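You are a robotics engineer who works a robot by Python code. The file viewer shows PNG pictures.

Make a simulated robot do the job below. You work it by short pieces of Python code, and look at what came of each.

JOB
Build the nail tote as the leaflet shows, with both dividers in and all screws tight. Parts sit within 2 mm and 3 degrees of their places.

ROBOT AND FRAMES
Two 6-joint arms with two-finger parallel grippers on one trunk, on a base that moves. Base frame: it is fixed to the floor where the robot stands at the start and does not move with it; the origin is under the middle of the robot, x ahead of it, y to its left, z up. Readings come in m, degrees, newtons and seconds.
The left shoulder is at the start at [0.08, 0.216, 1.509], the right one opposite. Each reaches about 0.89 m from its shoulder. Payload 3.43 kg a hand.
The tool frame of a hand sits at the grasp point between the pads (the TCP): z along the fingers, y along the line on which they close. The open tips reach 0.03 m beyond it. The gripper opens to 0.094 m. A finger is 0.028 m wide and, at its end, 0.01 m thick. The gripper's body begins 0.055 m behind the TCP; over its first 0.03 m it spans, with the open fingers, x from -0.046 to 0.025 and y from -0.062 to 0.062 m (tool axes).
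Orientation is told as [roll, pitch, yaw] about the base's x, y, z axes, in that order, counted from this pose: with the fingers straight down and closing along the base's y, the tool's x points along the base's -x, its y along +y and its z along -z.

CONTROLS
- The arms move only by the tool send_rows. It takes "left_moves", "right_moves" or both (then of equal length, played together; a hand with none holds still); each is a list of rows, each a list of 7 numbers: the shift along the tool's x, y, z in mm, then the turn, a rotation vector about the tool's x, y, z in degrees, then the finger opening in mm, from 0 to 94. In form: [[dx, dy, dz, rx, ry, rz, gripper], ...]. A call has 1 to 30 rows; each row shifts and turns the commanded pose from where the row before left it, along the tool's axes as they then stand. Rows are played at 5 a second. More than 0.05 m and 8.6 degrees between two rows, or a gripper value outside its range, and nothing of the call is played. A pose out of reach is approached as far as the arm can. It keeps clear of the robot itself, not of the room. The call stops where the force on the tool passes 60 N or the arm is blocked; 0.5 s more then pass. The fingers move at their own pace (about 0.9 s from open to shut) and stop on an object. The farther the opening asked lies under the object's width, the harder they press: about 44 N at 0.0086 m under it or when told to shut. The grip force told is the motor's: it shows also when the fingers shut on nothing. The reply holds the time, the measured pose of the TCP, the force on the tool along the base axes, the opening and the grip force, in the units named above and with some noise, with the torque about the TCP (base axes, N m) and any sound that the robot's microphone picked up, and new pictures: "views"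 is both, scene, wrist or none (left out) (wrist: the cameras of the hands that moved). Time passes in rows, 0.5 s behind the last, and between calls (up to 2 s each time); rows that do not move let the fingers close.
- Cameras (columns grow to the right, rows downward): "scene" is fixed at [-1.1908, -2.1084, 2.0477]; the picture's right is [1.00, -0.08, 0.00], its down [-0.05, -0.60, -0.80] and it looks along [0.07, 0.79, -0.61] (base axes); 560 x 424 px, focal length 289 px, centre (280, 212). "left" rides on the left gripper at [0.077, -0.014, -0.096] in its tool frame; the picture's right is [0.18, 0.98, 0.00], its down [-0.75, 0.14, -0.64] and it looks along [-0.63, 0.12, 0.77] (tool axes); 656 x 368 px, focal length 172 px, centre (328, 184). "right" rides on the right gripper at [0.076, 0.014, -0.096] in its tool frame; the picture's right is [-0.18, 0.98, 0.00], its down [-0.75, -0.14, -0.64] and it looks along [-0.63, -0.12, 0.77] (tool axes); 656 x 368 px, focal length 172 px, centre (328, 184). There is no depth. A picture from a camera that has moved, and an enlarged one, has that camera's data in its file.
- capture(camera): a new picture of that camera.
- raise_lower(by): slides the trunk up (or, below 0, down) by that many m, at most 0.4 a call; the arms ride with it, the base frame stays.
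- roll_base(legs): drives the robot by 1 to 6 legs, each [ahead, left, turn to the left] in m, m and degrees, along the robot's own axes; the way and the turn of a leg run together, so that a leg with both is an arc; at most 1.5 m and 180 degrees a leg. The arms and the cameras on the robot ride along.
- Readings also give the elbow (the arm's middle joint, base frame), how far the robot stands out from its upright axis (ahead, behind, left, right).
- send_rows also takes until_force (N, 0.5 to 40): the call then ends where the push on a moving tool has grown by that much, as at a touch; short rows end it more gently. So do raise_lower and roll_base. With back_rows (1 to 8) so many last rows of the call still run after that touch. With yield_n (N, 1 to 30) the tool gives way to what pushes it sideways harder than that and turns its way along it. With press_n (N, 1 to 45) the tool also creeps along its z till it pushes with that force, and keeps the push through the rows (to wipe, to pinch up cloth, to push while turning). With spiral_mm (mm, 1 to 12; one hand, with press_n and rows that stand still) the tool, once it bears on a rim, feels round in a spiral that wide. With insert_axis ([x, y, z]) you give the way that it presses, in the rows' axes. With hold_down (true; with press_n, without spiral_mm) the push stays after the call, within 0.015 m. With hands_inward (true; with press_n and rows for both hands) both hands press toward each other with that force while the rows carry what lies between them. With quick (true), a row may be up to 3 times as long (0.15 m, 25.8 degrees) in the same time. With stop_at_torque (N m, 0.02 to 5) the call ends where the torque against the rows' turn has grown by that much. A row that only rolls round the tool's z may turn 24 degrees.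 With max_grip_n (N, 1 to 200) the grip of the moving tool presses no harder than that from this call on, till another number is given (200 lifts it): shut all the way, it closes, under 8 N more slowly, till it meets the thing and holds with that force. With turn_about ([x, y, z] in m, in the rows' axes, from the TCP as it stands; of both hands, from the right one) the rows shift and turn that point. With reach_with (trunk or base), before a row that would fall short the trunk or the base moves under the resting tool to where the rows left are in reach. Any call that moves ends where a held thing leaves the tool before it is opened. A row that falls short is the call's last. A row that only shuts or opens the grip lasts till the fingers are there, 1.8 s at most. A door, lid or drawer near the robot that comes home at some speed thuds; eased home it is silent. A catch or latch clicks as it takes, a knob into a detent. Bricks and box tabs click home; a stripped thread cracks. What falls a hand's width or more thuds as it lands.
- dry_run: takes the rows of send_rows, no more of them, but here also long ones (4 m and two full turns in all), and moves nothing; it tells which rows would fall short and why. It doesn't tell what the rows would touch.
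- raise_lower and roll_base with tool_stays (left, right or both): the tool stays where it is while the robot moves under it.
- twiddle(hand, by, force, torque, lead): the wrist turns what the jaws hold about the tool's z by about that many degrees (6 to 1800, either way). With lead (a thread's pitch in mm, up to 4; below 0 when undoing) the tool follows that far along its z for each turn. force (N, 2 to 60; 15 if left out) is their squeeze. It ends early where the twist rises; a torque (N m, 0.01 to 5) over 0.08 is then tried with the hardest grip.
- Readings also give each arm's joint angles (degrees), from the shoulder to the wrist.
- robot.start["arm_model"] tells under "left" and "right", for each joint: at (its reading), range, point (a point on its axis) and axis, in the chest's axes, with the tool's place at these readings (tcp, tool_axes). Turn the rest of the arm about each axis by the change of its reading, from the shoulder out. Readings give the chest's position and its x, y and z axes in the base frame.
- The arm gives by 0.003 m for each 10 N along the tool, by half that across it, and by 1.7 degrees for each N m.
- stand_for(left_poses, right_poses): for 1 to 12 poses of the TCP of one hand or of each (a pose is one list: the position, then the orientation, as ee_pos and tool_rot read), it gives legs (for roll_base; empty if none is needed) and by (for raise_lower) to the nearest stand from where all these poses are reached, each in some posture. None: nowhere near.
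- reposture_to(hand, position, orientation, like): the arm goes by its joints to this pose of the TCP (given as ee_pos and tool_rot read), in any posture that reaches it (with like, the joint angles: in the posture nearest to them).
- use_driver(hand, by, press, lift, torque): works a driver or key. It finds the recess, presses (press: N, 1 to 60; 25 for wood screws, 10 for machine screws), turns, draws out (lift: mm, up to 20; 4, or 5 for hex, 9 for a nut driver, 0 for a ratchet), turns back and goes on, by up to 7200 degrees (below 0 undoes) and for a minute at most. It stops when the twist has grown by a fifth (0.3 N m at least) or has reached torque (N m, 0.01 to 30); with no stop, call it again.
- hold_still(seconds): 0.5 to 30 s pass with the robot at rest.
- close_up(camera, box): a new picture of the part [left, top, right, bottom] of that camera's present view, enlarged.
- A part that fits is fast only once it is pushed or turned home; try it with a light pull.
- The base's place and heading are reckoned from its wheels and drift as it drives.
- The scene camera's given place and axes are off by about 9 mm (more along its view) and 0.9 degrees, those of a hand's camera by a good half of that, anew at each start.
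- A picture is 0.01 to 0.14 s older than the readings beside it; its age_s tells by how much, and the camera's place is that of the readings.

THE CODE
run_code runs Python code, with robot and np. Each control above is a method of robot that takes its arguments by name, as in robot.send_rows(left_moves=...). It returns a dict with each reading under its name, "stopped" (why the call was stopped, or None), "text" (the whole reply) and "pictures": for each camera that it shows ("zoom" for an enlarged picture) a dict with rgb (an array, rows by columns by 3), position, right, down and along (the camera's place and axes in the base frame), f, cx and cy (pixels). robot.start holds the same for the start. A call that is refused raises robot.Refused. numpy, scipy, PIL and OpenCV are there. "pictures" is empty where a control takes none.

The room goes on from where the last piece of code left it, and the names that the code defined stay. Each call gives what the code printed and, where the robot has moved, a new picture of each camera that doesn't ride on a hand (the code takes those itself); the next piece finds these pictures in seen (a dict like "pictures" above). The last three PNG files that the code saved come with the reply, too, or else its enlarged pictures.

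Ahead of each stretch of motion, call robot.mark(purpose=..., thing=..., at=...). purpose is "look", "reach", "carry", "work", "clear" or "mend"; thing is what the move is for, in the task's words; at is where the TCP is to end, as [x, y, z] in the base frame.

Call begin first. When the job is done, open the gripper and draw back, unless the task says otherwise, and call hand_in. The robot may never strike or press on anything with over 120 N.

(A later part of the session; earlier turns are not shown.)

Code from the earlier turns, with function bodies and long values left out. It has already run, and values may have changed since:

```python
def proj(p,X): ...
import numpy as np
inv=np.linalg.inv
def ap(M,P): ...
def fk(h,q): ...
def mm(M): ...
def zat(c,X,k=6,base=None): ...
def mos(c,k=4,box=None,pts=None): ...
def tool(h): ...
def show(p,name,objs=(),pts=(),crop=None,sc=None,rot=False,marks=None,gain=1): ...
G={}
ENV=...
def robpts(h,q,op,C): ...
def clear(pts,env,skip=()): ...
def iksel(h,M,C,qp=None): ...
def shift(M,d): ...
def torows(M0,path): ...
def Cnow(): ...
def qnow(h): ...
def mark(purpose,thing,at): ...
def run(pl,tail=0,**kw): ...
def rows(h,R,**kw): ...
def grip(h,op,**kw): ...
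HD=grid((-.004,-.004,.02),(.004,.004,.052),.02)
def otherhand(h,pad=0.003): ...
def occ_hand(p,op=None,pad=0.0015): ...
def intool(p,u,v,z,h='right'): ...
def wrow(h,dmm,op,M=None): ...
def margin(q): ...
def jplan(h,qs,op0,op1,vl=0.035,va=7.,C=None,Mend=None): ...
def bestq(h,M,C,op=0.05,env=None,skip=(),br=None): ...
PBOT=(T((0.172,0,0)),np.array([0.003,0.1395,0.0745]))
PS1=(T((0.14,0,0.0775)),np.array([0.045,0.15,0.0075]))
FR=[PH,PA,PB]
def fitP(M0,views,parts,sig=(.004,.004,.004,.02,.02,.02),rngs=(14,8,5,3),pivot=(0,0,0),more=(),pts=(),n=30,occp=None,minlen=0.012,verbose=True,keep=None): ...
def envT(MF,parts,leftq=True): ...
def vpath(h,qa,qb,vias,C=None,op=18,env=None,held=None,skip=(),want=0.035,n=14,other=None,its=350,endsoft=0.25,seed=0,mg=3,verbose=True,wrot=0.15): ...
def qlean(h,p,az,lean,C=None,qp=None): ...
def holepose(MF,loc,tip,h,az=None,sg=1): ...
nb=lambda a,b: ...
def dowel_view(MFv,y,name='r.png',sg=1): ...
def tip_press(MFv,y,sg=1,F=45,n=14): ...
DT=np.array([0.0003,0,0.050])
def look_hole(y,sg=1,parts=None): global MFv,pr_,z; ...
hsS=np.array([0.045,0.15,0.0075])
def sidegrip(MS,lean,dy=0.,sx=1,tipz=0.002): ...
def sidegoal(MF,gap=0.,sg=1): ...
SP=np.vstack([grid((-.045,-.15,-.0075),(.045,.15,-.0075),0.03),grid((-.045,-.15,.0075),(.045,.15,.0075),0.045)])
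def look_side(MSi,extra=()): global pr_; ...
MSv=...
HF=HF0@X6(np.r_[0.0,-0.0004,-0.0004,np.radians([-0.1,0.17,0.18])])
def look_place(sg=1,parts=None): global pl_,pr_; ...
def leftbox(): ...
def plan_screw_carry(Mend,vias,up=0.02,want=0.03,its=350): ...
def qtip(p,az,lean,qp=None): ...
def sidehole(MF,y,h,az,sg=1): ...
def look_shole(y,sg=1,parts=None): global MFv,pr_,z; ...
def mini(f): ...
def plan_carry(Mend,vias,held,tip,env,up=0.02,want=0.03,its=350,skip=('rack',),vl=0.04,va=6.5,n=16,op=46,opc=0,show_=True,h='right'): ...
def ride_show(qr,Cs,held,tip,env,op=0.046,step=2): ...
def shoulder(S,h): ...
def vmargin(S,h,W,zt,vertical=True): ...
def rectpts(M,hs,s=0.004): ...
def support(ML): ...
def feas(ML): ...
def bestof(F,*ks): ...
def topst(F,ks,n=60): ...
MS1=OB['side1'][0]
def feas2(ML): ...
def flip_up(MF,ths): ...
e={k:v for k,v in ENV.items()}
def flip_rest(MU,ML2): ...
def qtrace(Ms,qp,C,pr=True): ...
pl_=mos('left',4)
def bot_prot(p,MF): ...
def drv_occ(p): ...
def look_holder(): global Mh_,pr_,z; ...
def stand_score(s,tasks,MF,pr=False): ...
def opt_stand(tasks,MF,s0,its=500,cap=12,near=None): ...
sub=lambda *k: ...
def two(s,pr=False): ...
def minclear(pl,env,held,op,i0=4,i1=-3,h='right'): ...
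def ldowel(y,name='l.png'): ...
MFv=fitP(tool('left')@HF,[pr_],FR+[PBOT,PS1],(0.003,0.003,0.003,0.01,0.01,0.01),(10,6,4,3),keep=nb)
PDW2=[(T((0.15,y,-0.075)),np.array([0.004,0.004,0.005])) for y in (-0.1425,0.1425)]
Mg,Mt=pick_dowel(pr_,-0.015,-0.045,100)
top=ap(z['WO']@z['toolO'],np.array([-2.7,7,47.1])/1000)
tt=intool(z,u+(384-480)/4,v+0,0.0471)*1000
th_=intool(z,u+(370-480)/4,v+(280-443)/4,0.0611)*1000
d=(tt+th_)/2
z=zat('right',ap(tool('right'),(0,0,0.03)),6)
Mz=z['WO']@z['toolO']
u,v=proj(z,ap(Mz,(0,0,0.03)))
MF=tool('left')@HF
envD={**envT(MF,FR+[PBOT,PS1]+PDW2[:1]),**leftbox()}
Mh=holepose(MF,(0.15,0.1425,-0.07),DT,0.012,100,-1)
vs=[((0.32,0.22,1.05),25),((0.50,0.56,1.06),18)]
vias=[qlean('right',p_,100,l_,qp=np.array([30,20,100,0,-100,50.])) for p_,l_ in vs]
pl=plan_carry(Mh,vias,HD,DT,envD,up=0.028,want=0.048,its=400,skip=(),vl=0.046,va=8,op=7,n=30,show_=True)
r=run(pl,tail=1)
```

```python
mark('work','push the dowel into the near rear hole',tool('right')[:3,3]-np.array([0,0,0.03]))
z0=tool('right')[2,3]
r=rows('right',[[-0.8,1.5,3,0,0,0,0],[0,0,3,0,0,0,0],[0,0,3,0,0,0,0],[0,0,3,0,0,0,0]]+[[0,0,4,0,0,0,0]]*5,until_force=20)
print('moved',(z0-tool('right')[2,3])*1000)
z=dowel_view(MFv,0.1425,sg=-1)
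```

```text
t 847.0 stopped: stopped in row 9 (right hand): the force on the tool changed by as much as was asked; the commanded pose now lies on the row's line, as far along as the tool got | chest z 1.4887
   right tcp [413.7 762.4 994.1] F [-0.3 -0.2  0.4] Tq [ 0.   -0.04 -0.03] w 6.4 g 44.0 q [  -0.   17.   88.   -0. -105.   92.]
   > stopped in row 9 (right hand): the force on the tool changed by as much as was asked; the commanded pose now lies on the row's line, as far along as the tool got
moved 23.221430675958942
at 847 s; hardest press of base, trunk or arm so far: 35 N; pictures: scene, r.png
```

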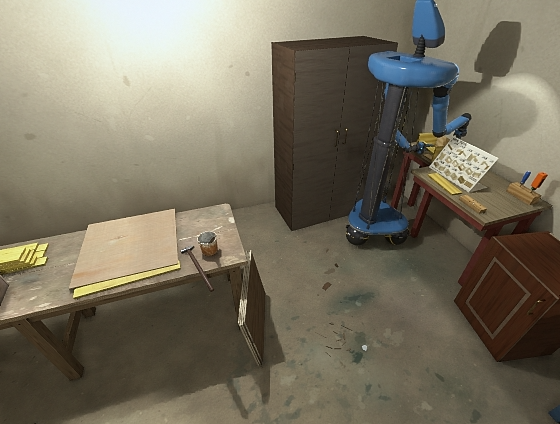

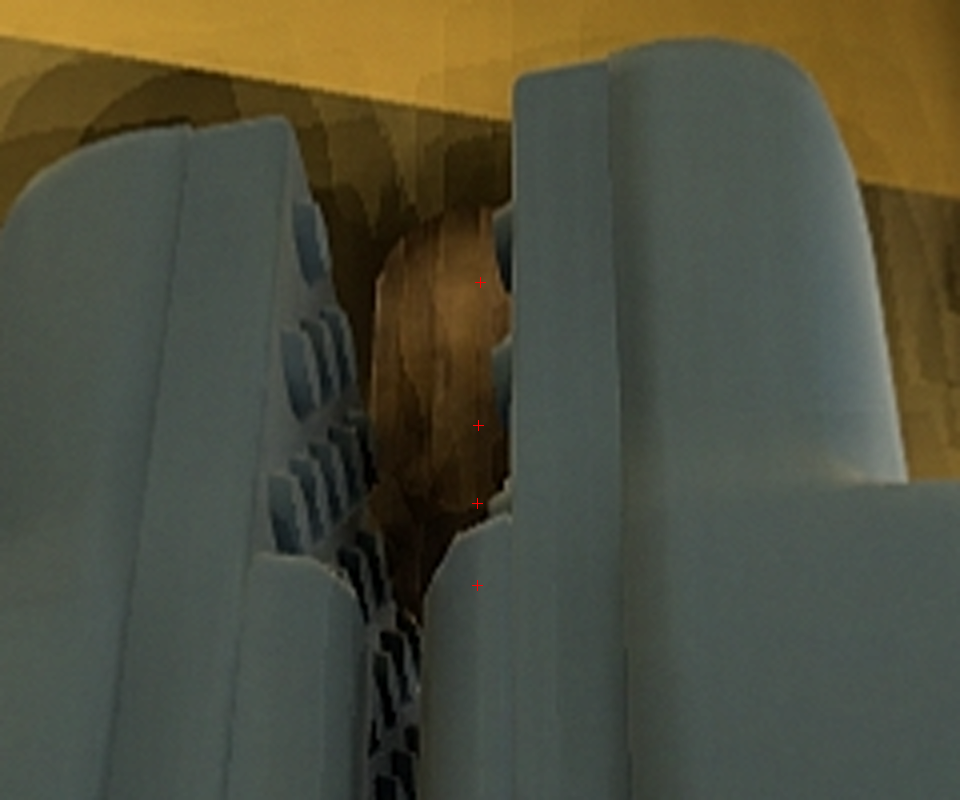

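```python
rows('right',[[0,0,0,0,0,0,14],[0,0,-8,0,0,0,14],[0,0,-7,0,0,0,14],[0,0,0,0,0,0,14]])
pr_=mos('right',4); pr_['occ']=occ_hand(pr_)+otherhand('left')
MFv=fitP(tool('left')@HF,[pr_],FR+[PBOT,PS1],(0.003,0.003,0.003,0.01,0.01,0.01),(10,6,4,3),keep=nb)
z=dowel_view(MFv,0.1425,sg=-1)
print(ap(inv(tool('right')),ap(MFv,(0.15,0.1425,-0.07)))*1000)
```

```text
t 848.4 stopped: None | chest z 1.4889
   right tcp [ 412.8  763.9 1009.7] F [0.  0.5 0.2] Tq [-0.02  0.02  0.01] w 13.9 g 0.1 q [  -0.   17.   90.   -0. -108.   92.]
fit n 288 median px 0.12 inliers 0.76
  delta [ 0.27 -0.85  0.07  0.07  0.02 -0.1 ] sd [0.06 0.02 0.05 0.01 0.04 0.02] 
[-0.7167  0.2784 55.0709]
at 848 s; hardest press of base, trunk or arm so far: 35 N; pictures: scene, r.png
```

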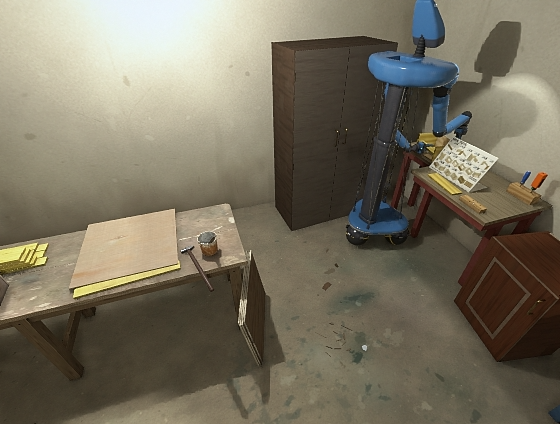

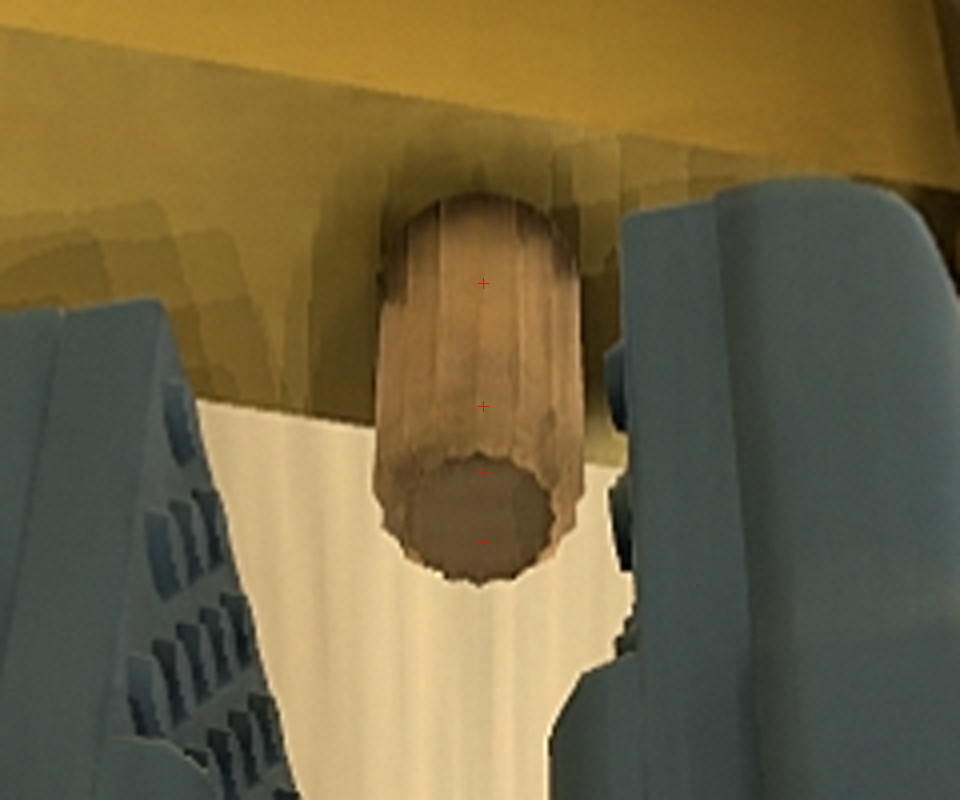

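```python
tip_press(MFv,0.1425,sg=-1,n=16)
mark('clear','near rear dowel',tool('right')[:3,3]+np.array([0,0,0.018]))
rows('right',[[0,0,-14,0,0,0,6],[0,0,-14,0,0,0,10],[0,0,-12,0,0,0,30],[0,0,0,0,0,0,30]])
pr_=mos('right',4); pr_['occ']=occ_hand(pr_)+otherhand('left')
MFv=fitP(tool('left')@HF,[pr_],FR+[PBOT,PS1],(0.003,0.003,0.003,0.01,0.01,0.01),(10,6,4,3),keep=nb)
z=dowel_view(MFv,0.1425,sg=-1)
```

```text
top in tool [-0.8  0.3 37.1]
t 849.3 stopped: None | chest z 1.4889
   right tcp [ 405.5  760.1 1008.6] F [ 0.1 -0.4 -0.2] Tq [0.   0.01 0.01] w 6.5 g 0.1 q [  -0.   16.   92.   -0. -108.   92.]
t 852.7 stopped: None | chest z 1.4905
   right tcp [406.2 761.4 994.1] F [-6.9 -1.8 39.4] Tq [ 0.02 -0.11  0.14] w 5.5 g 0.1 q [   0.   16.   90.   -0. -104.   92.]
moved 14.518100192006722
t 852.7 stopped: None | chest z 1.4905
   left tcp [307.5 928.9 884.6] F [ 5.2 -2.6 -9.6] Tq [-0.16 -0.02 -0.17] w 22.0 g 43.9 q [-40.   3.  44.  24.  45.  73.]
t 853.8 stopped: None | chest z 1.4903
   right tcp [ 405.9  760.8 1012.6] F [-0.3  0.7  0.2] Tq [ 0.01  0.01 -0.02] w 30.2 g 0.2 q [   0.   16.   93.    0. -109.   92.]
fit n 283 median px 0.27 inliers 0.84
  delta [-1.3  -1.62  1.41  0.07  0.56 -0.62] sd [0.06 0.03 0.09 0.01 0.04 0.02]
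at 854 s; hardest press of base, trunk or arm so far: 35 N; pictures: scene, r.png
```

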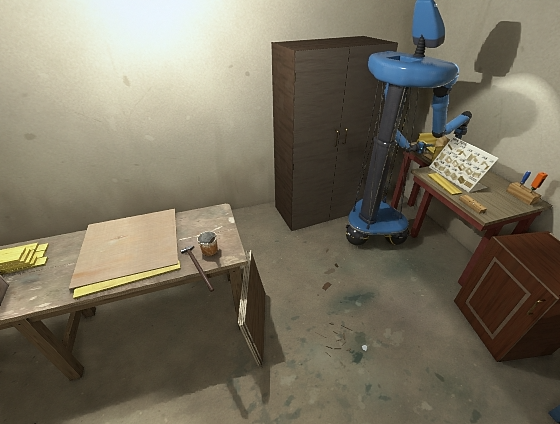

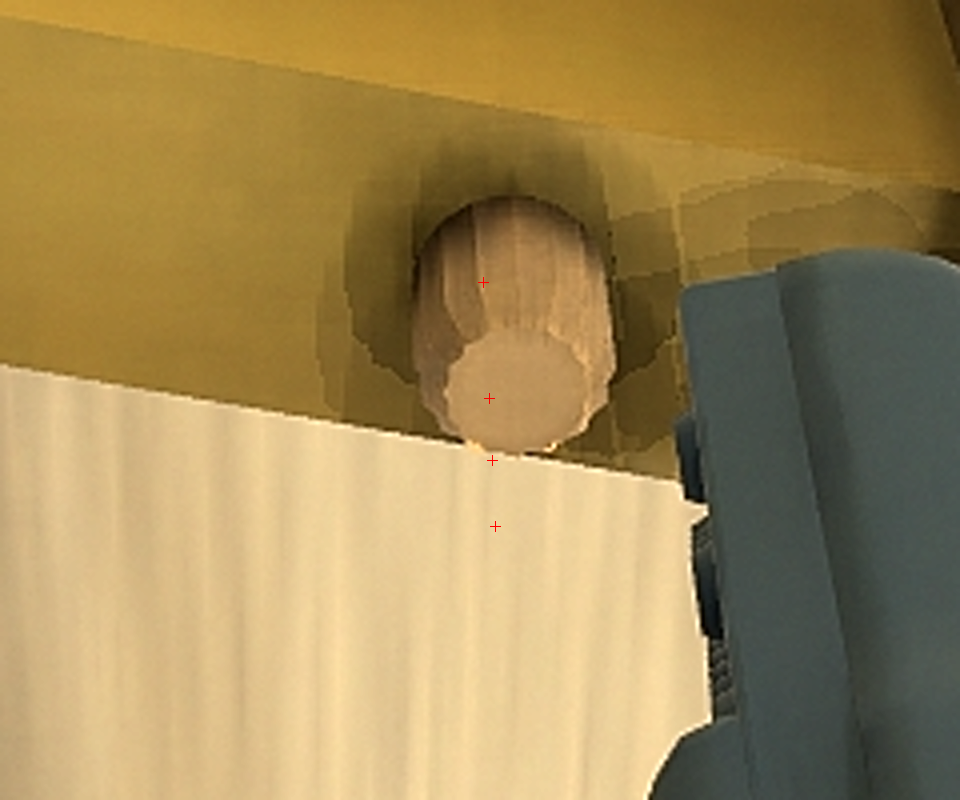

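```python
C=Cnow(); MF=tool('left')@HF
MS1n=shift(MS1,[-0.003,0,0])
envS={k:v for k,v in {**envT(MF,FR+[PBOT,PS1]+PDW2),**leftbox()}.items()}; envS['easel']=e['easel']
envC={k:v for k,v in envS.items() if k!='side1'}
print(SP.min(0),SP.max(0),len(SP))
for lean in (14,18,22):
    for dy in (-0.02,0.0):
        Mg=sidegrip(MS1n,-lean,dy,1); q=bestq('right',Mg,C,0.094,envC,br=-1); qu=bestq('right',shift(Mg,[0,0,0.04]),C,0.094,envC,br=-1)
        Mp=sidegrip(sidegoal(MF,0.02,-1),-lean,dy,1); qp_=bestq('right',Mp,C,0.094,envC,br=-1)
        print(lean,dy,[None if not x else (np.round(x[0]).tolist(),round(x[1],1)) for x in (q,qu,qp_)])
```

```text
[-0.045  -0.15   -0.0075] [0.045  0.15   0.0075] 130
14 -0.02 [([80.0, -8.0, 88.0, 6.0, -92.0, 27.0], np.float64(9.3)), ([80.0, -10.0, 97.0, 7.0, -99.0, 28.0], np.float64(5.6)), ([-21.0, 38.0, 55.0, -10.0, -103.0, -47.0], 12.1)]
14 0.0 [([78.0, -11.0, 90.0, 7.0, -92.0, 29.0], np.float64(2.5)), None, ([-19.0, 35.0, 60.0, -11.0, -105.0, -49.0], 10.0)]
18 -0.02 [([81.0, -6.0, 85.0, 8.0, -95.0, 26.0], np.float64(15.2)), ([81.0, -7.0, 94.0, 8.0, -103.0, 27.0], np.float64(11.3)), ([-22.0, 41.0, 49.0, -13.0, -103.0, -46.0], 12.0)]
18 0.0 [([80.0, -9.0, 88.0, 8.0, -95.0, 27.0], np.float64(8.2)), ([80.0, -10.0, 96.0, 9.0, -102.0, 28.0], np.float64(4.4)), ([-21.0, 38.0, 55.0, -13.0, -105.0, -48.0], 9.6)]
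22 -0.02 [([83.0, -3.0, 82.0, 9.0, -98.0, 25.0], 16.8), ([83.0, -5.0, 91.0, 9.0, -106.0, 26.0], 9.4), ([-23.0, 45.0, 42.0, -15.0, -102.0, -44.0], 12.6)]
22 0.0 [([81.0, -6.0, 84.0, 10.0, -98.0, 26.0], np.float64(14.2)), ([81.0, -8.0, 93.0, 10.0, -105.0, 27.0], 9.7), ([-22.0, 40.0, 50.0, -16.0, -105.0, -47.0], 9.6)]
at 854 s; hardest press of base, trunk or arm so far: 35 N; pictures: none, as the robot has not moved
```

```python
LEAN2,DY2=-18,-0.014
Mg=sidegrip(MS1n,LEAN2,DY2,1); HS2=inv(Mg)@MS1n; HSp2=ap(HS2,SP)
Mhov=shift(Mg,[0,0,0.024]); qg=bestq('right',Mhov,C,0.094,envC,br=-1)[0]
qa=qnow('right')
vs=[((0.42,0.62,1.10),28),((0.27,0.27,1.08),30),((0.11,0.38,0.92),10)]
vias=[qlean('right',p_,100,l_,qp=np.array([30,20,100,0,-100,50.])) for p_,l_ in vs]; print(np.round(vias))
plP=plan_carry(Mhov,vias,None,(0,0,0.03),envS,up=0.0,want=0.04,its=500,skip=(),vl=0.046,va=8,op=80,opc=94,n=30,show_=True)
```

```text
[[ 18.   6. 118.   0. -96.  76.]
 [ 64.  10. 108.   0. -88.  31.]
 [ 75. -11. 107.   0. -86.  17.]]
[  -0.   16.   92.    0. -108.   92.] [  81.   -8.   91.    8. -100.   27.]
vpath cost 1.156 ends 0.022 0.011
right 22 rows; margin 6.3 (18, array([ 77.,  -9., 110.,  13., -99.,  31.])) max step 8 ext 0.530 clear (0.0109, ('fing', 'side1'), 21) end q [  81.   -8.   91.    8. -100.   27.]
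[0.413 0.751 0.985] lean 4 8.0 (0.0265, ('fing', 't2'))
[0.427 0.73  0.993] lean 11 10.9 (0.0324, ('body', 'leaf'))
[0.441 0.707 1.006] lean 19 13.9 (0.0384, ('body', 'leaf'))
[0.454 0.681 1.024] lean 27 16.9 (0.0459, ('body', 'leaf'))
[0.464 0.645 1.05 ] lean 35 20.1 (0.0554, ('body', 'leaf'))
[0.469 0.605 1.075] lean 39 22.4 (0.0644, ('body', 'leaf'))
[0.466 0.563 1.095] lean 41 23.6 (0.0712, ('body', 'leaf'))
[0.458 0.522 1.111] lean 41 24.0 (0.0746, ('fing', 'leaf'))
[0.444 0.481 1.123] lean 41 24.0 (0.0676, ('fing', 'leaf'))
[0.423 0.443 1.134] lean 41 23.6 (0.0598, ('fing', 'leaf'))
[0.395 0.409 1.141] lean 40 22.9 (0.0462, ('fing', 'leaf'))
[0.36  0.382 1.142] lean 40 20.9 (0.0401, ('fing', 'leaf'))
[0.32  0.367 1.13 ] lean 38 18.8 (0.0532, ('fing', 'leaf'))
[0.281 0.364 1.105] lean 35 18.2 (0.047, ('fing', 'leaf'))
[0.246 0.37  1.073] lean 31 18.6 (0.0405, ('fing', 'leaf'))
[0.217 0.381 1.038] lean 26 14.0 (0.0468, ('fing', 'leaf'))
[0.19  0.393 1.   ] lean 21 9.1 (0.0488, ('fing', 'leaf'))
[0.166 0.404 0.961] lean 17 6.7 (0.0435, ('fing', 'easel'))
[0.142 0.416 0.921] lean 13 6.3 (0.0464, ('fing', 'leaf'))
[0.118 0.431 0.883] lean 12 7.3 (0.0453, ('fing', 'leaf'))
[0.094 0.449 0.847] lean 15 9.3 (0.026, ('fing', 'side1'))
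[0.081 0.461 0.83 ] lean 18 10.5 (0.0109, ('fing', 'side1'))
22 every row is in reach
at 854 s; hardest press of base, trunk or arm so far: 35 N; pictures: scene
```

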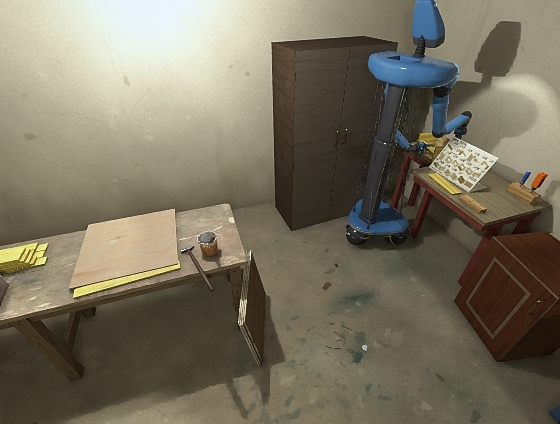

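```python
Mup=shift(Mg,[0,0,0.02]); qa2=iksel('right',Mup,C,qg)
Mpl=sidegoal(MF,0.022,-1)@inv(HS2); qb2=iksel('right',Mpl,C,np.array([-21,38,55,-13,-105,-47.])); print(np.round(qb2),margin(qb2))
def qv(p_,l_,q6):
    q=qlean('right',p_,100,l_,qp=np.array([30,20,100,0,-100,50.])); q[5]=q6; return q
cands=[]
for sd,vs in enumerate([[((0.15,0.35,1.0),22,20),((0.36,0.40,1.22),45,0),((0.47,0.72,1.16),35,-30)],[((0.16,0.30,1.0),22,30),((0.38,0.33,1.2),40,10),((0.48,0.70,1.14),30,-30)]]):
    vias=[qv(*a) for a in vs]
    c,Q=vpath('right',qa2,qb2,vias,env=envC,held=HSp2,op=90,want=0.04,its=600,n=30,mg=2,seed=sd); cands.append((c,Q))
c,QS=min(cands,key=lambda x:x[0])
for q in QS:
    M_=C@fk('right',q)[3]; pts=robpts('right',q,0.09,C); pts['held']=(ap(M_,HSp2),0.0)
    print(np.round(q),np.round(ap(M_@HS2,(0,0,0)),3),round(margin(q),1),clear(pts,envC))
```

```text
[ -22.   40.   51.  -13. -104.  -47.] 10.838487499764312
vpath cost 1.594 ends 0.020 0.013
vpath cost 2.084 ends 0.020 0.013
[ 81.  -8.  90.   8. -99.  27.] [0.082 0.475 0.828] 10.9 (0.0201, ('held', 'b1'))
[  76.   -7.   96.    3. -102.   27.] [0.092 0.455 0.855] 12.5 (0.0316, ('held', 'b1'))
[  71.   -6.  102.   -1. -104.   28.] [0.105 0.439 0.885] 10.8 (0.0445, ('held', 'leaf'))
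[  67.   -6.  107.   -5. -106.   28.] [0.119 0.428 0.915] 8.6 (0.0491, ('fing', 'leaf'))
[  63.   -6.  112.   -9. -108.   27.] [0.132 0.421 0.944] 6.8 (0.0513, ('fing', 'leaf'))
[  59.   -5.  117.  -12. -109.   26.] [0.145 0.417 0.971] 5.7 (0.0487, ('fing', 'easel'))
[  56.   -6.  121.  -14. -110.   24.] [0.157 0.416 0.994] 5.2 (0.0548, ('fing', 'easel'))
[  54.   -6.  125.  -15. -109.   20.] [0.166 0.416 1.013] 5.7 (0.0567, ('fing', 'leaf'))
[  53.   -7.  127.  -15. -108.   15.] [0.173 0.415 1.026] 7.2 (0.0543, ('held', 'leaf'))
[  53.   -8.  130.  -14. -105.    8.] [0.179 0.415 1.035] 9.6 (0.0499, ('held', 'leaf'))
[  53.   -9.  132.  -12. -102.    1.] [0.185 0.413 1.041] 8.2 (0.0461, ('held', 'leaf'))
[ 54. -10. 133.  -9. -99.  -7.] [0.192 0.412 1.046] 5.7 (0.044, ('held', 'leaf'))
[ 54. -11. 134.  -7. -96. -15.] [0.2   0.411 1.052] 3.7 (0.0431, ('held', 'leaf'))
[ 54. -12. 135.  -6. -93. -23.] [0.209 0.41  1.06 ] 2.5 (0.041, ('held', 'leaf'))
[ 53. -12. 136.  -5. -92. -31.] [0.221 0.41  1.07 ] 2.5 (0.0419, ('held', 'leaf'))
[ 51. -11. 137.  -5. -91. -37.] [0.236 0.413 1.084] 4.1 (0.0424, ('held', 'leaf'))
[ 47. -10. 139.  -7. -92. -42.] [0.253 0.418 1.103] 7.4 (0.0447, ('held', 'leaf'))
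[ 42.  -8. 140. -11. -93. -46.] [0.273 0.429 1.124] 7.1 (0.0457, ('fing', 'leaf'))
[ 36.  -5. 141. -15. -96. -49.] [0.294 0.444 1.146] 6.2 (0.0522, ('held', 'leaf'))
[ 30.  -2. 141. -19. -99. -51.] [0.317 0.466 1.166] 6.0 (0.0564, ('held', 'leaf'))
[  23.    2.  140.  -23. -103.  -53.] [0.34  0.493 1.183] 6.8 (0.0587, ('held', 'leaf'))
[  16.    6.  138.  -27. -106.  -53.] [0.363 0.525 1.194] 8.8 (0.0575, ('held', 'leaf'))
[  10.   10.  134.  -30. -109.  -53.] [0.388 0.563 1.199] 6.2 (0.0518, ('held', 'leaf'))
[   4.   14.  129.  -32. -111.  -53.] [0.414 0.605 1.195] 4.4 (0.0412, ('held', 'leaf'))
[  -1.   18.  121.  -32. -111.  -53.] [0.439 0.65  1.183] 3.5 (0.0408, ('held', 'leaf'))
[  -6.   22.  112.  -30. -112.  -52.] [0.461 0.697 1.163] 3.5 (0.0487, ('held', 'leaf'))
[  -9.   25.  102.  -28. -111.  -51.] [0.477 0.745 1.135] 4.1 (0.0556, ('held', 'wall'))
[ -13.   29.   90.  -25. -110.  -50.] [0.485 0.792 1.1  ] 5.3 (0.0539, ('held', 'wall'))
[ -16.   33.   78.  -21. -108.  -49.] [0.48  0.835 1.061] 6.9 (0.0645, ('held', 'wall'))
[ -19.   37.   64.  -17. -106.  -48.] [0.463 0.873 1.022] 8.8 (0.0415, ('held', 't6'))
[ -22.   40.   51.  -13. -104.  -47.] [0.433 0.903 0.986] 10.8 (0.0125, ('held', 't5'))
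at 854 s; hardest press of base, trunk or arm so far: 35 N; pictures: none, as the robot has not moved
```

```python
P=plP[1]['right']; N=len(P)
P=[(M_,float(30+64*np.clip((i-(N-9))/5,0,1))) for i,(M_,_) in enumerate(P)]
pl=({'right':tool('right')},{'right':P})
c,m=minclear(pl,envS,None,None,i0=1,i1=-2); assert c>0.03
mark('reach','back side',Mg[:3,3])
r=run(pl,tail=1); print([l for l in r['text'].split('\n') if 'reach' in l])
MSv,Mt=look_side(MS1n); print(mm(MSv),'wanted',mm(inv(HS2)))
show(pr_,'l.png',objs=[(MSv,hsS)],pts=[ap(MSv,(0.025,y,0.0075)) for y in (-0.1425,0.1425)])
```

```text
[20, 27, 38, 46, 55, 64, 71, 76, 80, 82, 68, 52, 48, 46, 51, 54, 52, 43, 41, 40, 26, 11] margin 6.3
Traceback (most recent call last):
  File "code356", line 5, in <module>
    c,m=minclear(pl,envS,None,None,i0=1,i1=-2); assert c>0.03
                                                       ^^^^^^
AssertionError
at 854 s; hardest press of base, trunk or arm so far: 35 N; pictures: none, as the robot has not moved
```

```python
mark('reach','back side',Mg[:3,3])
r=run(pl,tail=1); print([l for l in r['text'].split('\n') if 'reach' in l])
MSv,Mt=look_side(MS1n); print(mm(MSv),'wanted',mm(inv(HS2)))
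show(pr_,'l.png',objs=[(MSv,hsS)],pts=[ap(MSv,(0.025,y,0.0075)) for y in (-0.1425,0.1425)])
```

```text
t 859.6 stopped: None | chest z 1.4903
   right tcp [ 78.8 450.7 861. ] F [ 0.2 -0.4 -0.4] Tq [ 0.    0.   -0.03] w 94.2 g 0.1 q [  81.   -8.   92.    8. -100.   27.]
[]
fit n 106 median px 0.03 inliers 1.00
  delta [ 3.09 -0.    0.68  0.03  0.   -0.62] sd [0.02 1.   0.05 0.04 0.17 0.01] 
tool in side [  -3.91  -24.03   52.78 -117.54 -118.14  -18.4 ]
[ 85.29 474.21 808.28   0.03  -0.    -6.19] wanted [   0.    -23.27   27.36 -117.56 -117.56  -18.62]
at 860 s; hardest press of base, trunk or arm so far: 35 N; pictures: scene, l.png
```

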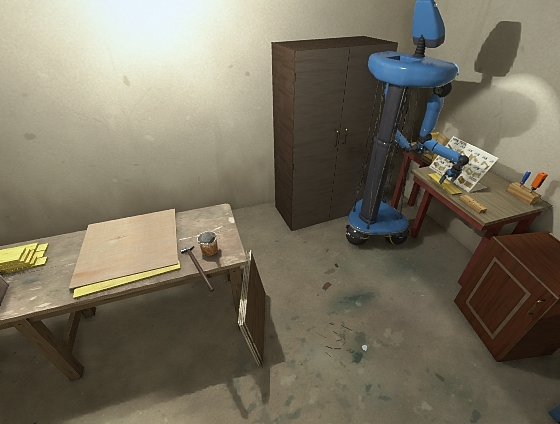

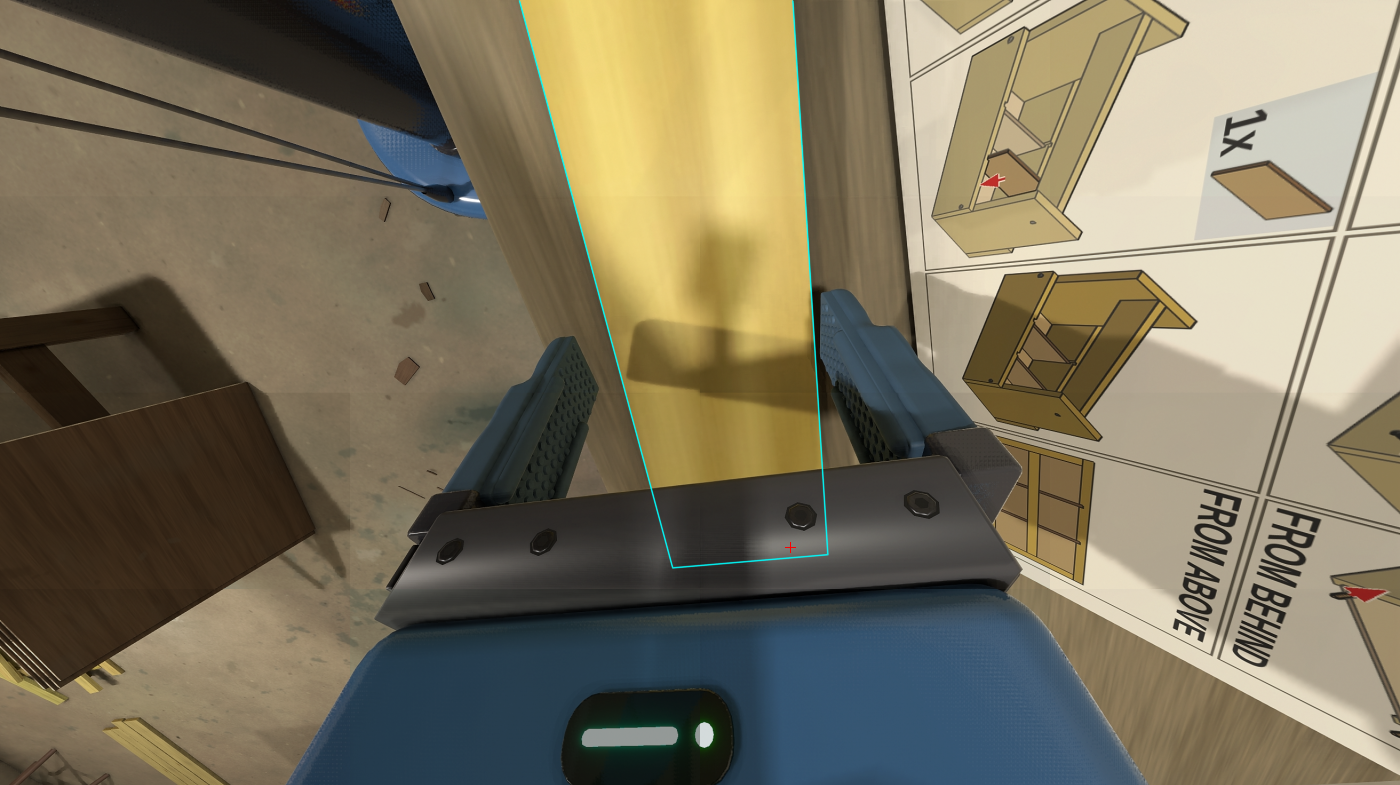

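```python
r_=robot.close_up(camera='scene',box=[415,160,485,213]); im=r_['pictures']['zoom']['rgb']
from PIL import Image
Image.fromarray(im).resize((im.shape[1]*2,im.shape[0]*2),Image.LANCZOS).save('a.png'); print(im.shape)
```

```text
(424, 560, 3)
at 860 s; hardest press of base, trunk or arm so far: 35 N; pictures: a.png
```

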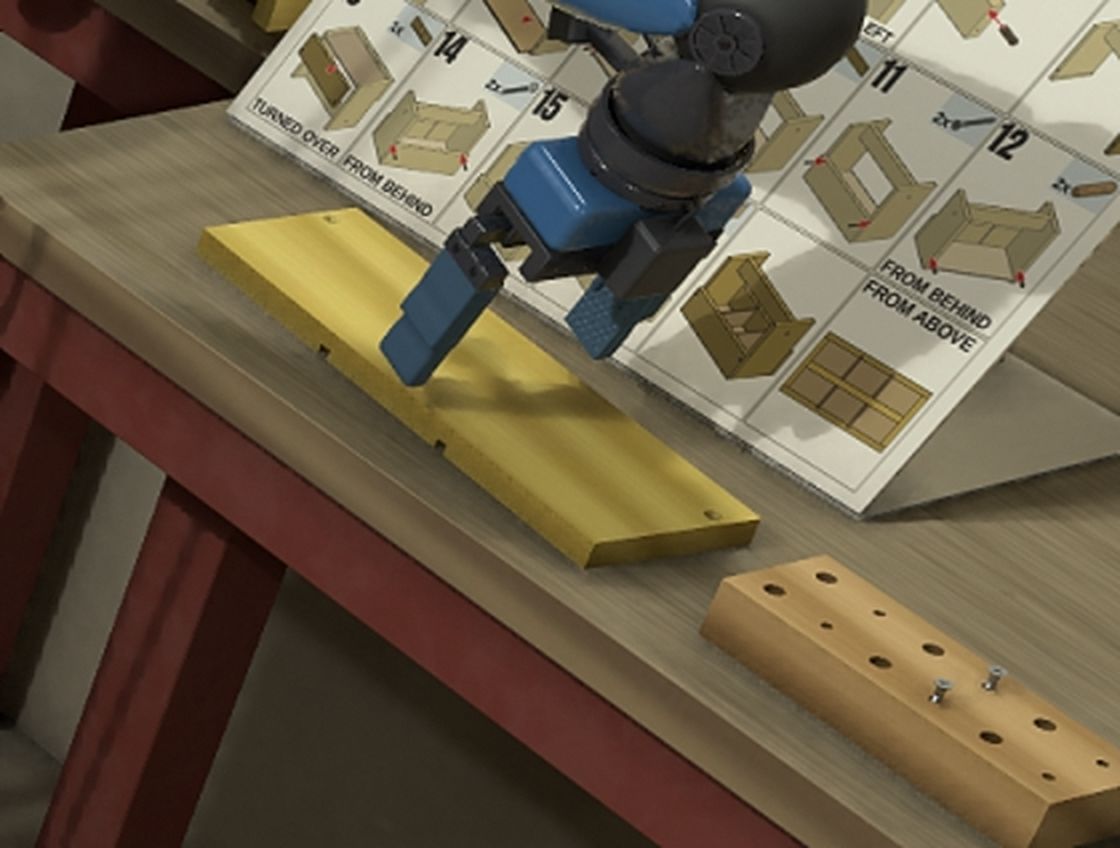

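```python
Mg=sidegrip(MSv,LEAN2,DY2,1)
R=torows(Mt,[(shift(Mg,[0,0,0.018]),94),(shift(Mg,[0,0,0.018]),94)]); print(np.round(R,1))
rows('right',R)
MSv,Mt=look_side(MSv); print(mm(MSv),'wanted',mm(inv(HS2)))
```

```text
[[-1.5  3.9  7.3  0.1  0.4  0.3 94. ]
 [ 0.  -0.   0.  -0.  -0.  -0.  94. ]]
t 860.3 stopped: None | chest z 1.4903
   right tcp [ 84.1 451.8 853.7] F [ 0.8  1.3 -0.9] Tq [-0.03 -0.02 -0.01] w 94.2 g 0.2 q [ 80.  -7.  90.   8. -99.  28.]
fit n 106 median px 0.02 inliers 1.00
  delta [ 0.66 -0.    0.18 -0.01  0.   -0.11] sd [0.02 1.   0.06 0.04 0.17 0.01] 
tool in side [   0.58  -22.38   45.28 -117.1  -117.59  -18.5 ]
[ 85.94 474.14 808.46   0.01  -0.    -6.3 ] wanted [   0.    -23.27   27.36 -117.56 -117.56  -18.62]
at 860 s; hardest press of base, trunk or arm so far: 35 N; pictures: scene, 4706_zoom.png, 4707_zoom.png, 4708_zoom.png
```

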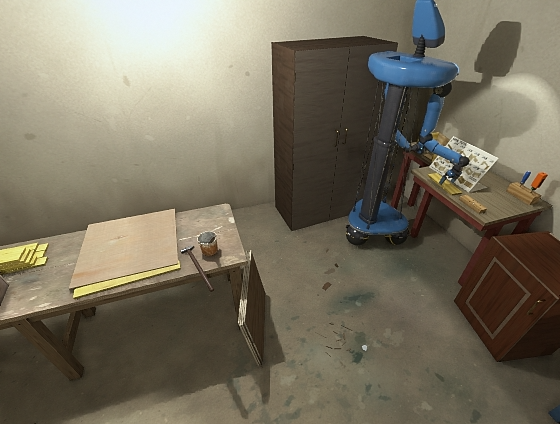

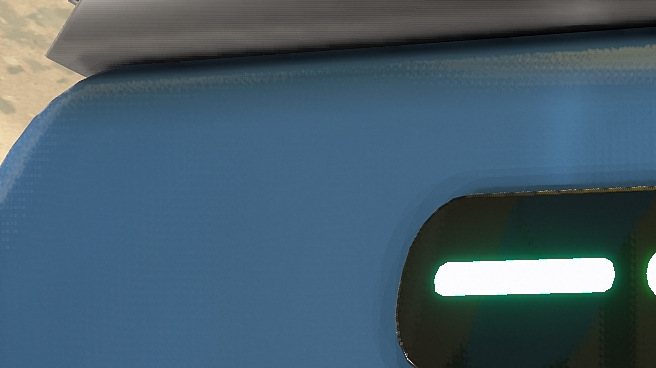

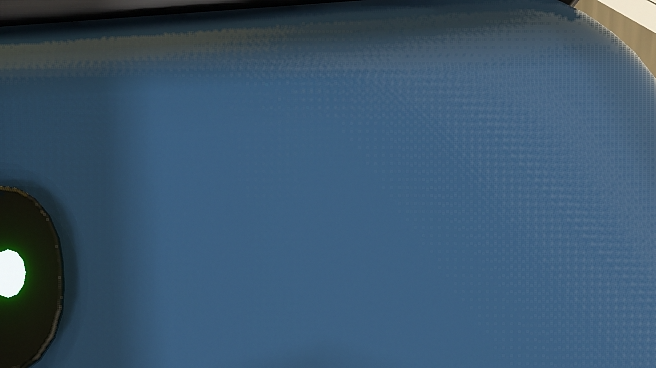

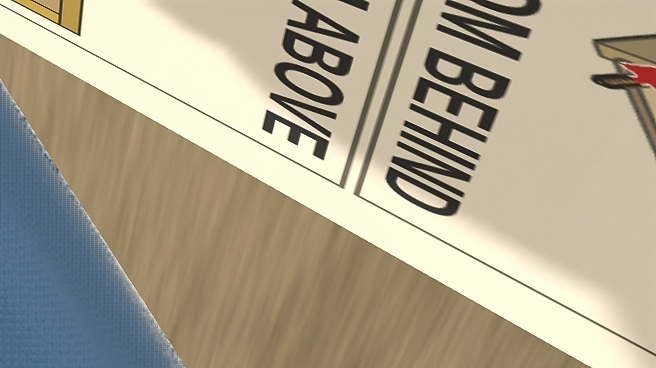

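```python
d=Mt[:3,:3].T@(MSv[:3,0]*-0.3)
R=[wrow('right',[0,0,-4.45],94) for _ in range(4)]; R[0][:3]=list(np.array(R[0][:3])+d)
r=rows('right',R,until_force=6)
MSv,Mt=look_side(MSv)
assert not r['stopped']
mark('work','grip the back side',Mt[:3,3])
r=grip('right',0)
MSv,Mt=look_side(MSv); show(pr_,'l.png',objs=[(MSv,hsS)])
HS=inv(Mt)@MSv; HSp=ap(HS,SP); print(mm(HS))
```

```text
t 861.5 stopped: None | chest z 1.4903
   right tcp [ 81.5 451.6 835.1] F [-0.8  1.   0.2] Tq [ 0.03 -0.02  0.01] w 94.2 g 0.1 q [ 80.  -6.  86.   8. -96.  27.]
fit n 82 median px 0.03 inliers 0.99
  delta [-0.98 -0.   -0.23  0.07 -0.    0.07] sd [0.02 1.   0.06 0.04 0.17 0.01] 
tool in side [  -0.98  -22.8    26.9  -117.03 -117.46  -18.33]
t 862.6 stopped: None | chest z 1.4903
   right tcp [ 83.  452.6 835.4] F [-0.5  1.1  1.2] Tq [-0.25 -0.08 -0.06] w 89.7 g 43.7 q [ 80.  -6.  86.   8. -96.  27.]
fit n 72 median px 0.02 inliers 1.00
  delta [ 0.23 -0.   -0.5  -0.07 -0.    0.02] sd [0.02 1.   0.06 0.04 0.17 0.02] 
tool in side [   0.14  -21.76   27.72 -117.11 -117.55  -18.46]
[ 12.02   0.09  33.12 117.11 117.55  18.46]
at 863 s; hardest press of base, trunk or arm so far: 35 N; pictures: scene, l.png
```

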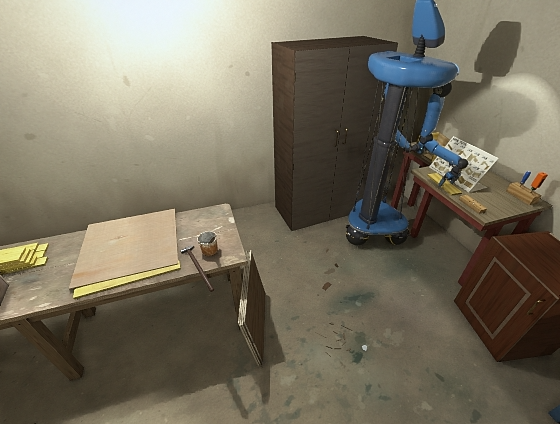

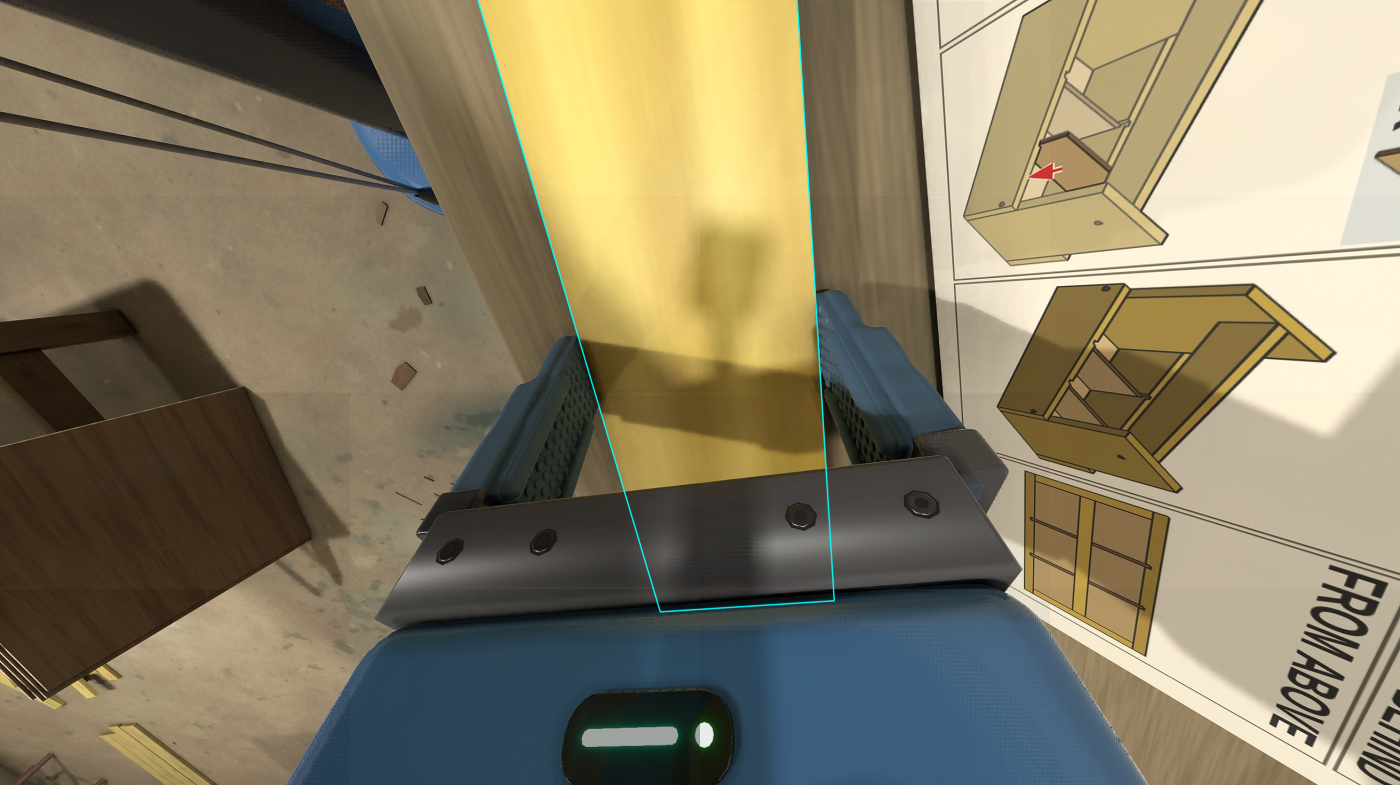

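```python
C=Cnow(); MF=tool('left')@HF; Mt=tool('right')
ENV.pop('side1',None)
envC={**envT(MF,FR+[PBOT,PS1]+PDW2),**leftbox()}; envC['easel']=e['easel']
Mup=shift(Mt,[0,0,0.02]); qa3=iksel('right',Mup,C,qnow('right'))
Mpl=sidegoal(MF,0.022,-1)@inv(HS); qb3=iksel('right',Mpl,C,qb2)
s_=np.linspace(0,1,len(QS))[:,None]; Q3=np.array(QS)+(qa3-QS[0])*(1-s_)+(qb3-QS[-1])*s_
pj=jplan('right',Q3,0,0,vl=0.04,va=7)
P=[(shift(Mt,[0,0,0.007]),0),(Mup,0)]+pj[1]['right']; pl=({'right':Mt},{'right':P})
c,m=minclear(pl,envC,HSp,90,i0=4,i1=-3)
R=torows(Mt,P); print(len(R),robot.dry_run(right_moves=R[:30])['text'])
assert c>0.03 and m>1
mark('carry','back side onto the rear dowels',Mpl[:3,3])
r=run(pl,tail=1); print([l for l in r['text'].split('\n') if 'reach' in l])
out=look_place(-1)
```

```text
[7, 20, 25, 36, 42, 48, 49, 52, 55, 55, 51, 48, 45, 46, 43, 42, 42, 44, 43, 46, 47, 52, 58, 60, 59, 54, 45, 40, 41, 46, 52, 56, 55, 59, 62, 43, 26, 12] margin 2.1
38 every row is in reach
t 867.1 stopped: None | chest z 1.4903
   right tcp [ 249.5  437.  1131.7] F [-0.3  0.4 -1.8] Tq [0.01 0.02 0.02] w 89.7 g 44.0 q [ 47. -10. 139.  -7. -91. -41.]
t 871.3 stopped: None | chest z 1.4903
   right tcp [ 437.2  921.3 1011.7] F [ 0.6  1.  -2.8] Tq [ 0.09 -0.03  0.01] w 89.7 g 43.7 q [ -21.   40.   52.  -13. -104.  -47.]
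[]
kin   [[2.1, 3.0, -21.3], [0.4, 3.0, -21.5]] tilt [ 0.03 -0.1  -0.33]
fit n 432 median px 0.09 inliers 0.99
  delta [-0.11  0.03 -0.2  -0.18  0.03 -0.13] sd [0.09 0.03 0.03 0.01 0.02 0.03] 
left  [[2.5, 3.0, -21.6], [0.2, 3.0, -20.9]]
fit n 150 median px 0.20 inliers 0.95
  delta [-0.03  2.49 -0.75  0.16 -0.72 -0.11] sd [0.04 0.16 0.07 0.09 0.08 0.05] 
right [[1.2, 0.5, -22.1], [-1.0, 0.5, -23.0]]
at 871 s; hardest press of base, trunk or arm so far: 35 N; pictures: scene, l.png, r.png
```

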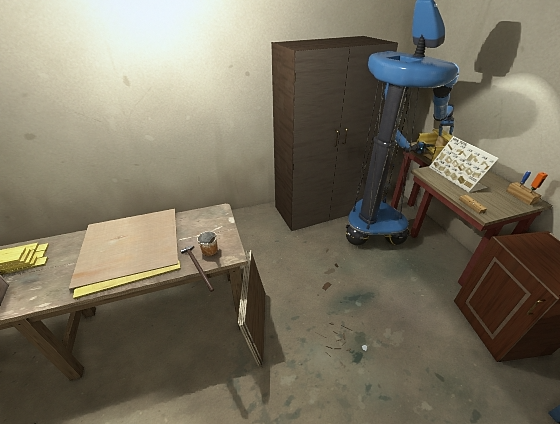

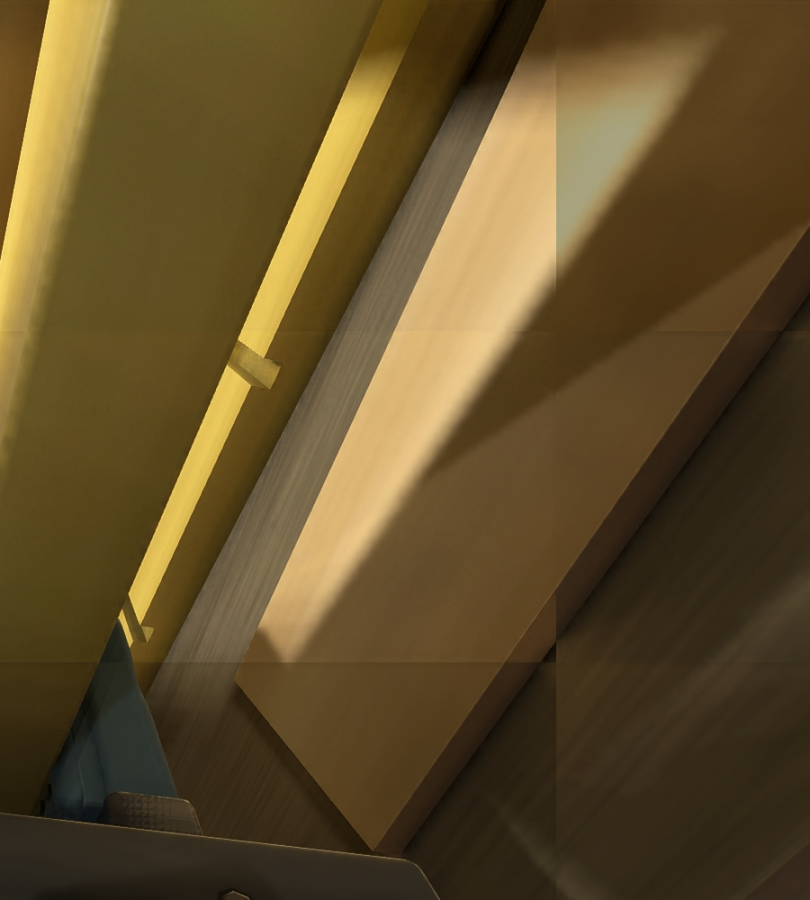

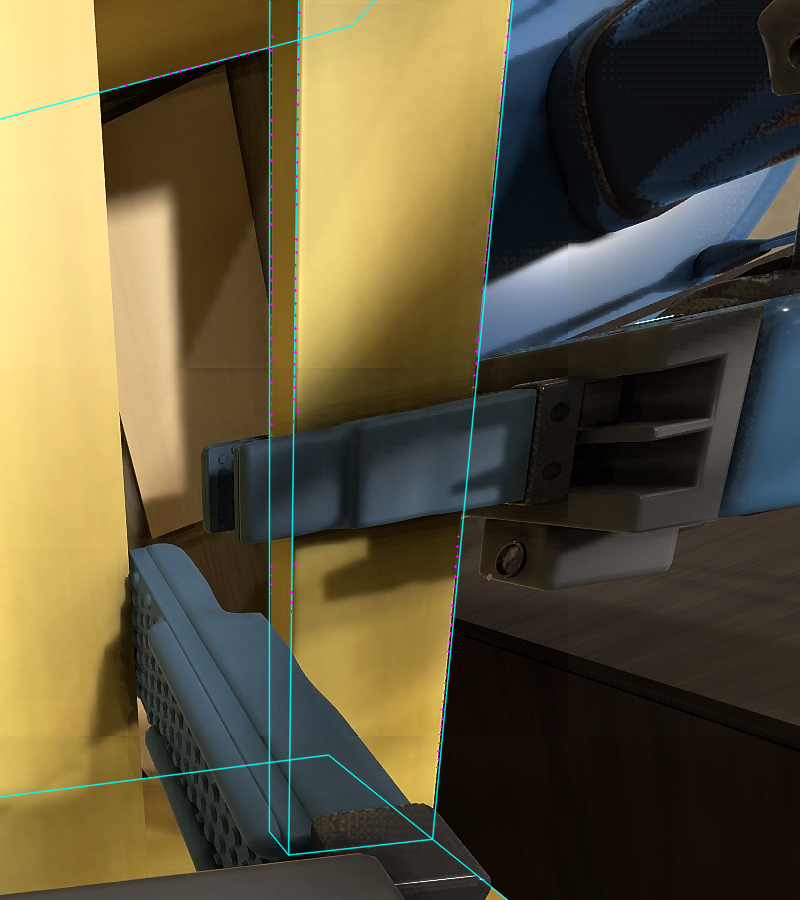

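```python
MF,MSk,MSl,MFr,Mr=out
show(pl_,'l.png',objs=[(MSl,hsS)],crop=(700,0,1400,1050),sc=0.9,marks=G['marks'][id(pl_)],gain=1.3)
def far_view(MSl,MF,name='r.png'):
    Ml=tool('left'); dM=Ml@HF@inv(MF)
    hole=ap(dM@MF,(0.15,-0.1425,-0.08)); zl=zat('left',hole,6); dM=zl['WO']@zl['toolO']@HF@inv(MF); u,v=proj(zl,ap(dM@MF,(0.15,-0.1425,-0.08)))
    ring=[ap(dM@MSl,(-0.01+0.004*np.cos(a),-0.1425+0.004*np.sin(a),-0.0075)) for a in np.arange(0,6.2,np.pi/4)]
    show(zl,name,objs=[(dM@MSl,hsS)],pts=ring+[ap(dM@MF,(0.15,-0.1425,-0.0795))],crop=(u-130,v-110,u+90,v+110),sc=4,gain=1.5)
far_view(MSl,MF)
```

```text
Traceback (most recent call last):
  File "code362", line 3, in <module>
    show(pl_,'l.png',objs=[(MSl,hsS)],crop=(700,0,1400,1050),sc=0.9,marks=G['marks'][id(pl_)],gain=1.3)
                                                                          ~~~~~~~~~~^^^^^^^^^
KeyError: 139627442447616
at 871 s; hardest press of base, trunk or arm so far: 35 N; pictures: none, as the robot has not moved
```

```python
show(pl_,'l.png',objs=[(MSl,hsS)],crop=(700,0,1400,1050),sc=0.9,gain=1.3)
def far_view(MSl,MF,name='r.png'):
    Ml=tool('left'); dM=Ml@HF@inv(MF)
    hole=ap(dM@MF,(0.15,-0.1425,-0.08)); zl=zat('left',hole,6); dM=zl['WO']@zl['toolO']@HF@inv(MF); u,v=proj(zl,ap(dM@MF,(0.15,-0.1425,-0.08)))
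    ring=[ap(dM@MSl,(-0.01+0.004*np.cos(a),-0.1425+0.004*np.sin(a),-0.0075)) for a in np.arange(0,6.2,np.pi/4)]
    show(zl,name,objs=[(dM@MSl,hsS)],pts=ring+[ap(dM@MF,(0.15,-0.1425,-0.0795))],crop=(u-130,v-110,u+90,v+110),sc=4,gain=1.5)
far_view(MSl,MF)
```

```text
at 871 s; hardest press of base, trunk or arm so far: 35 N; pictures: l.png, r.png
```

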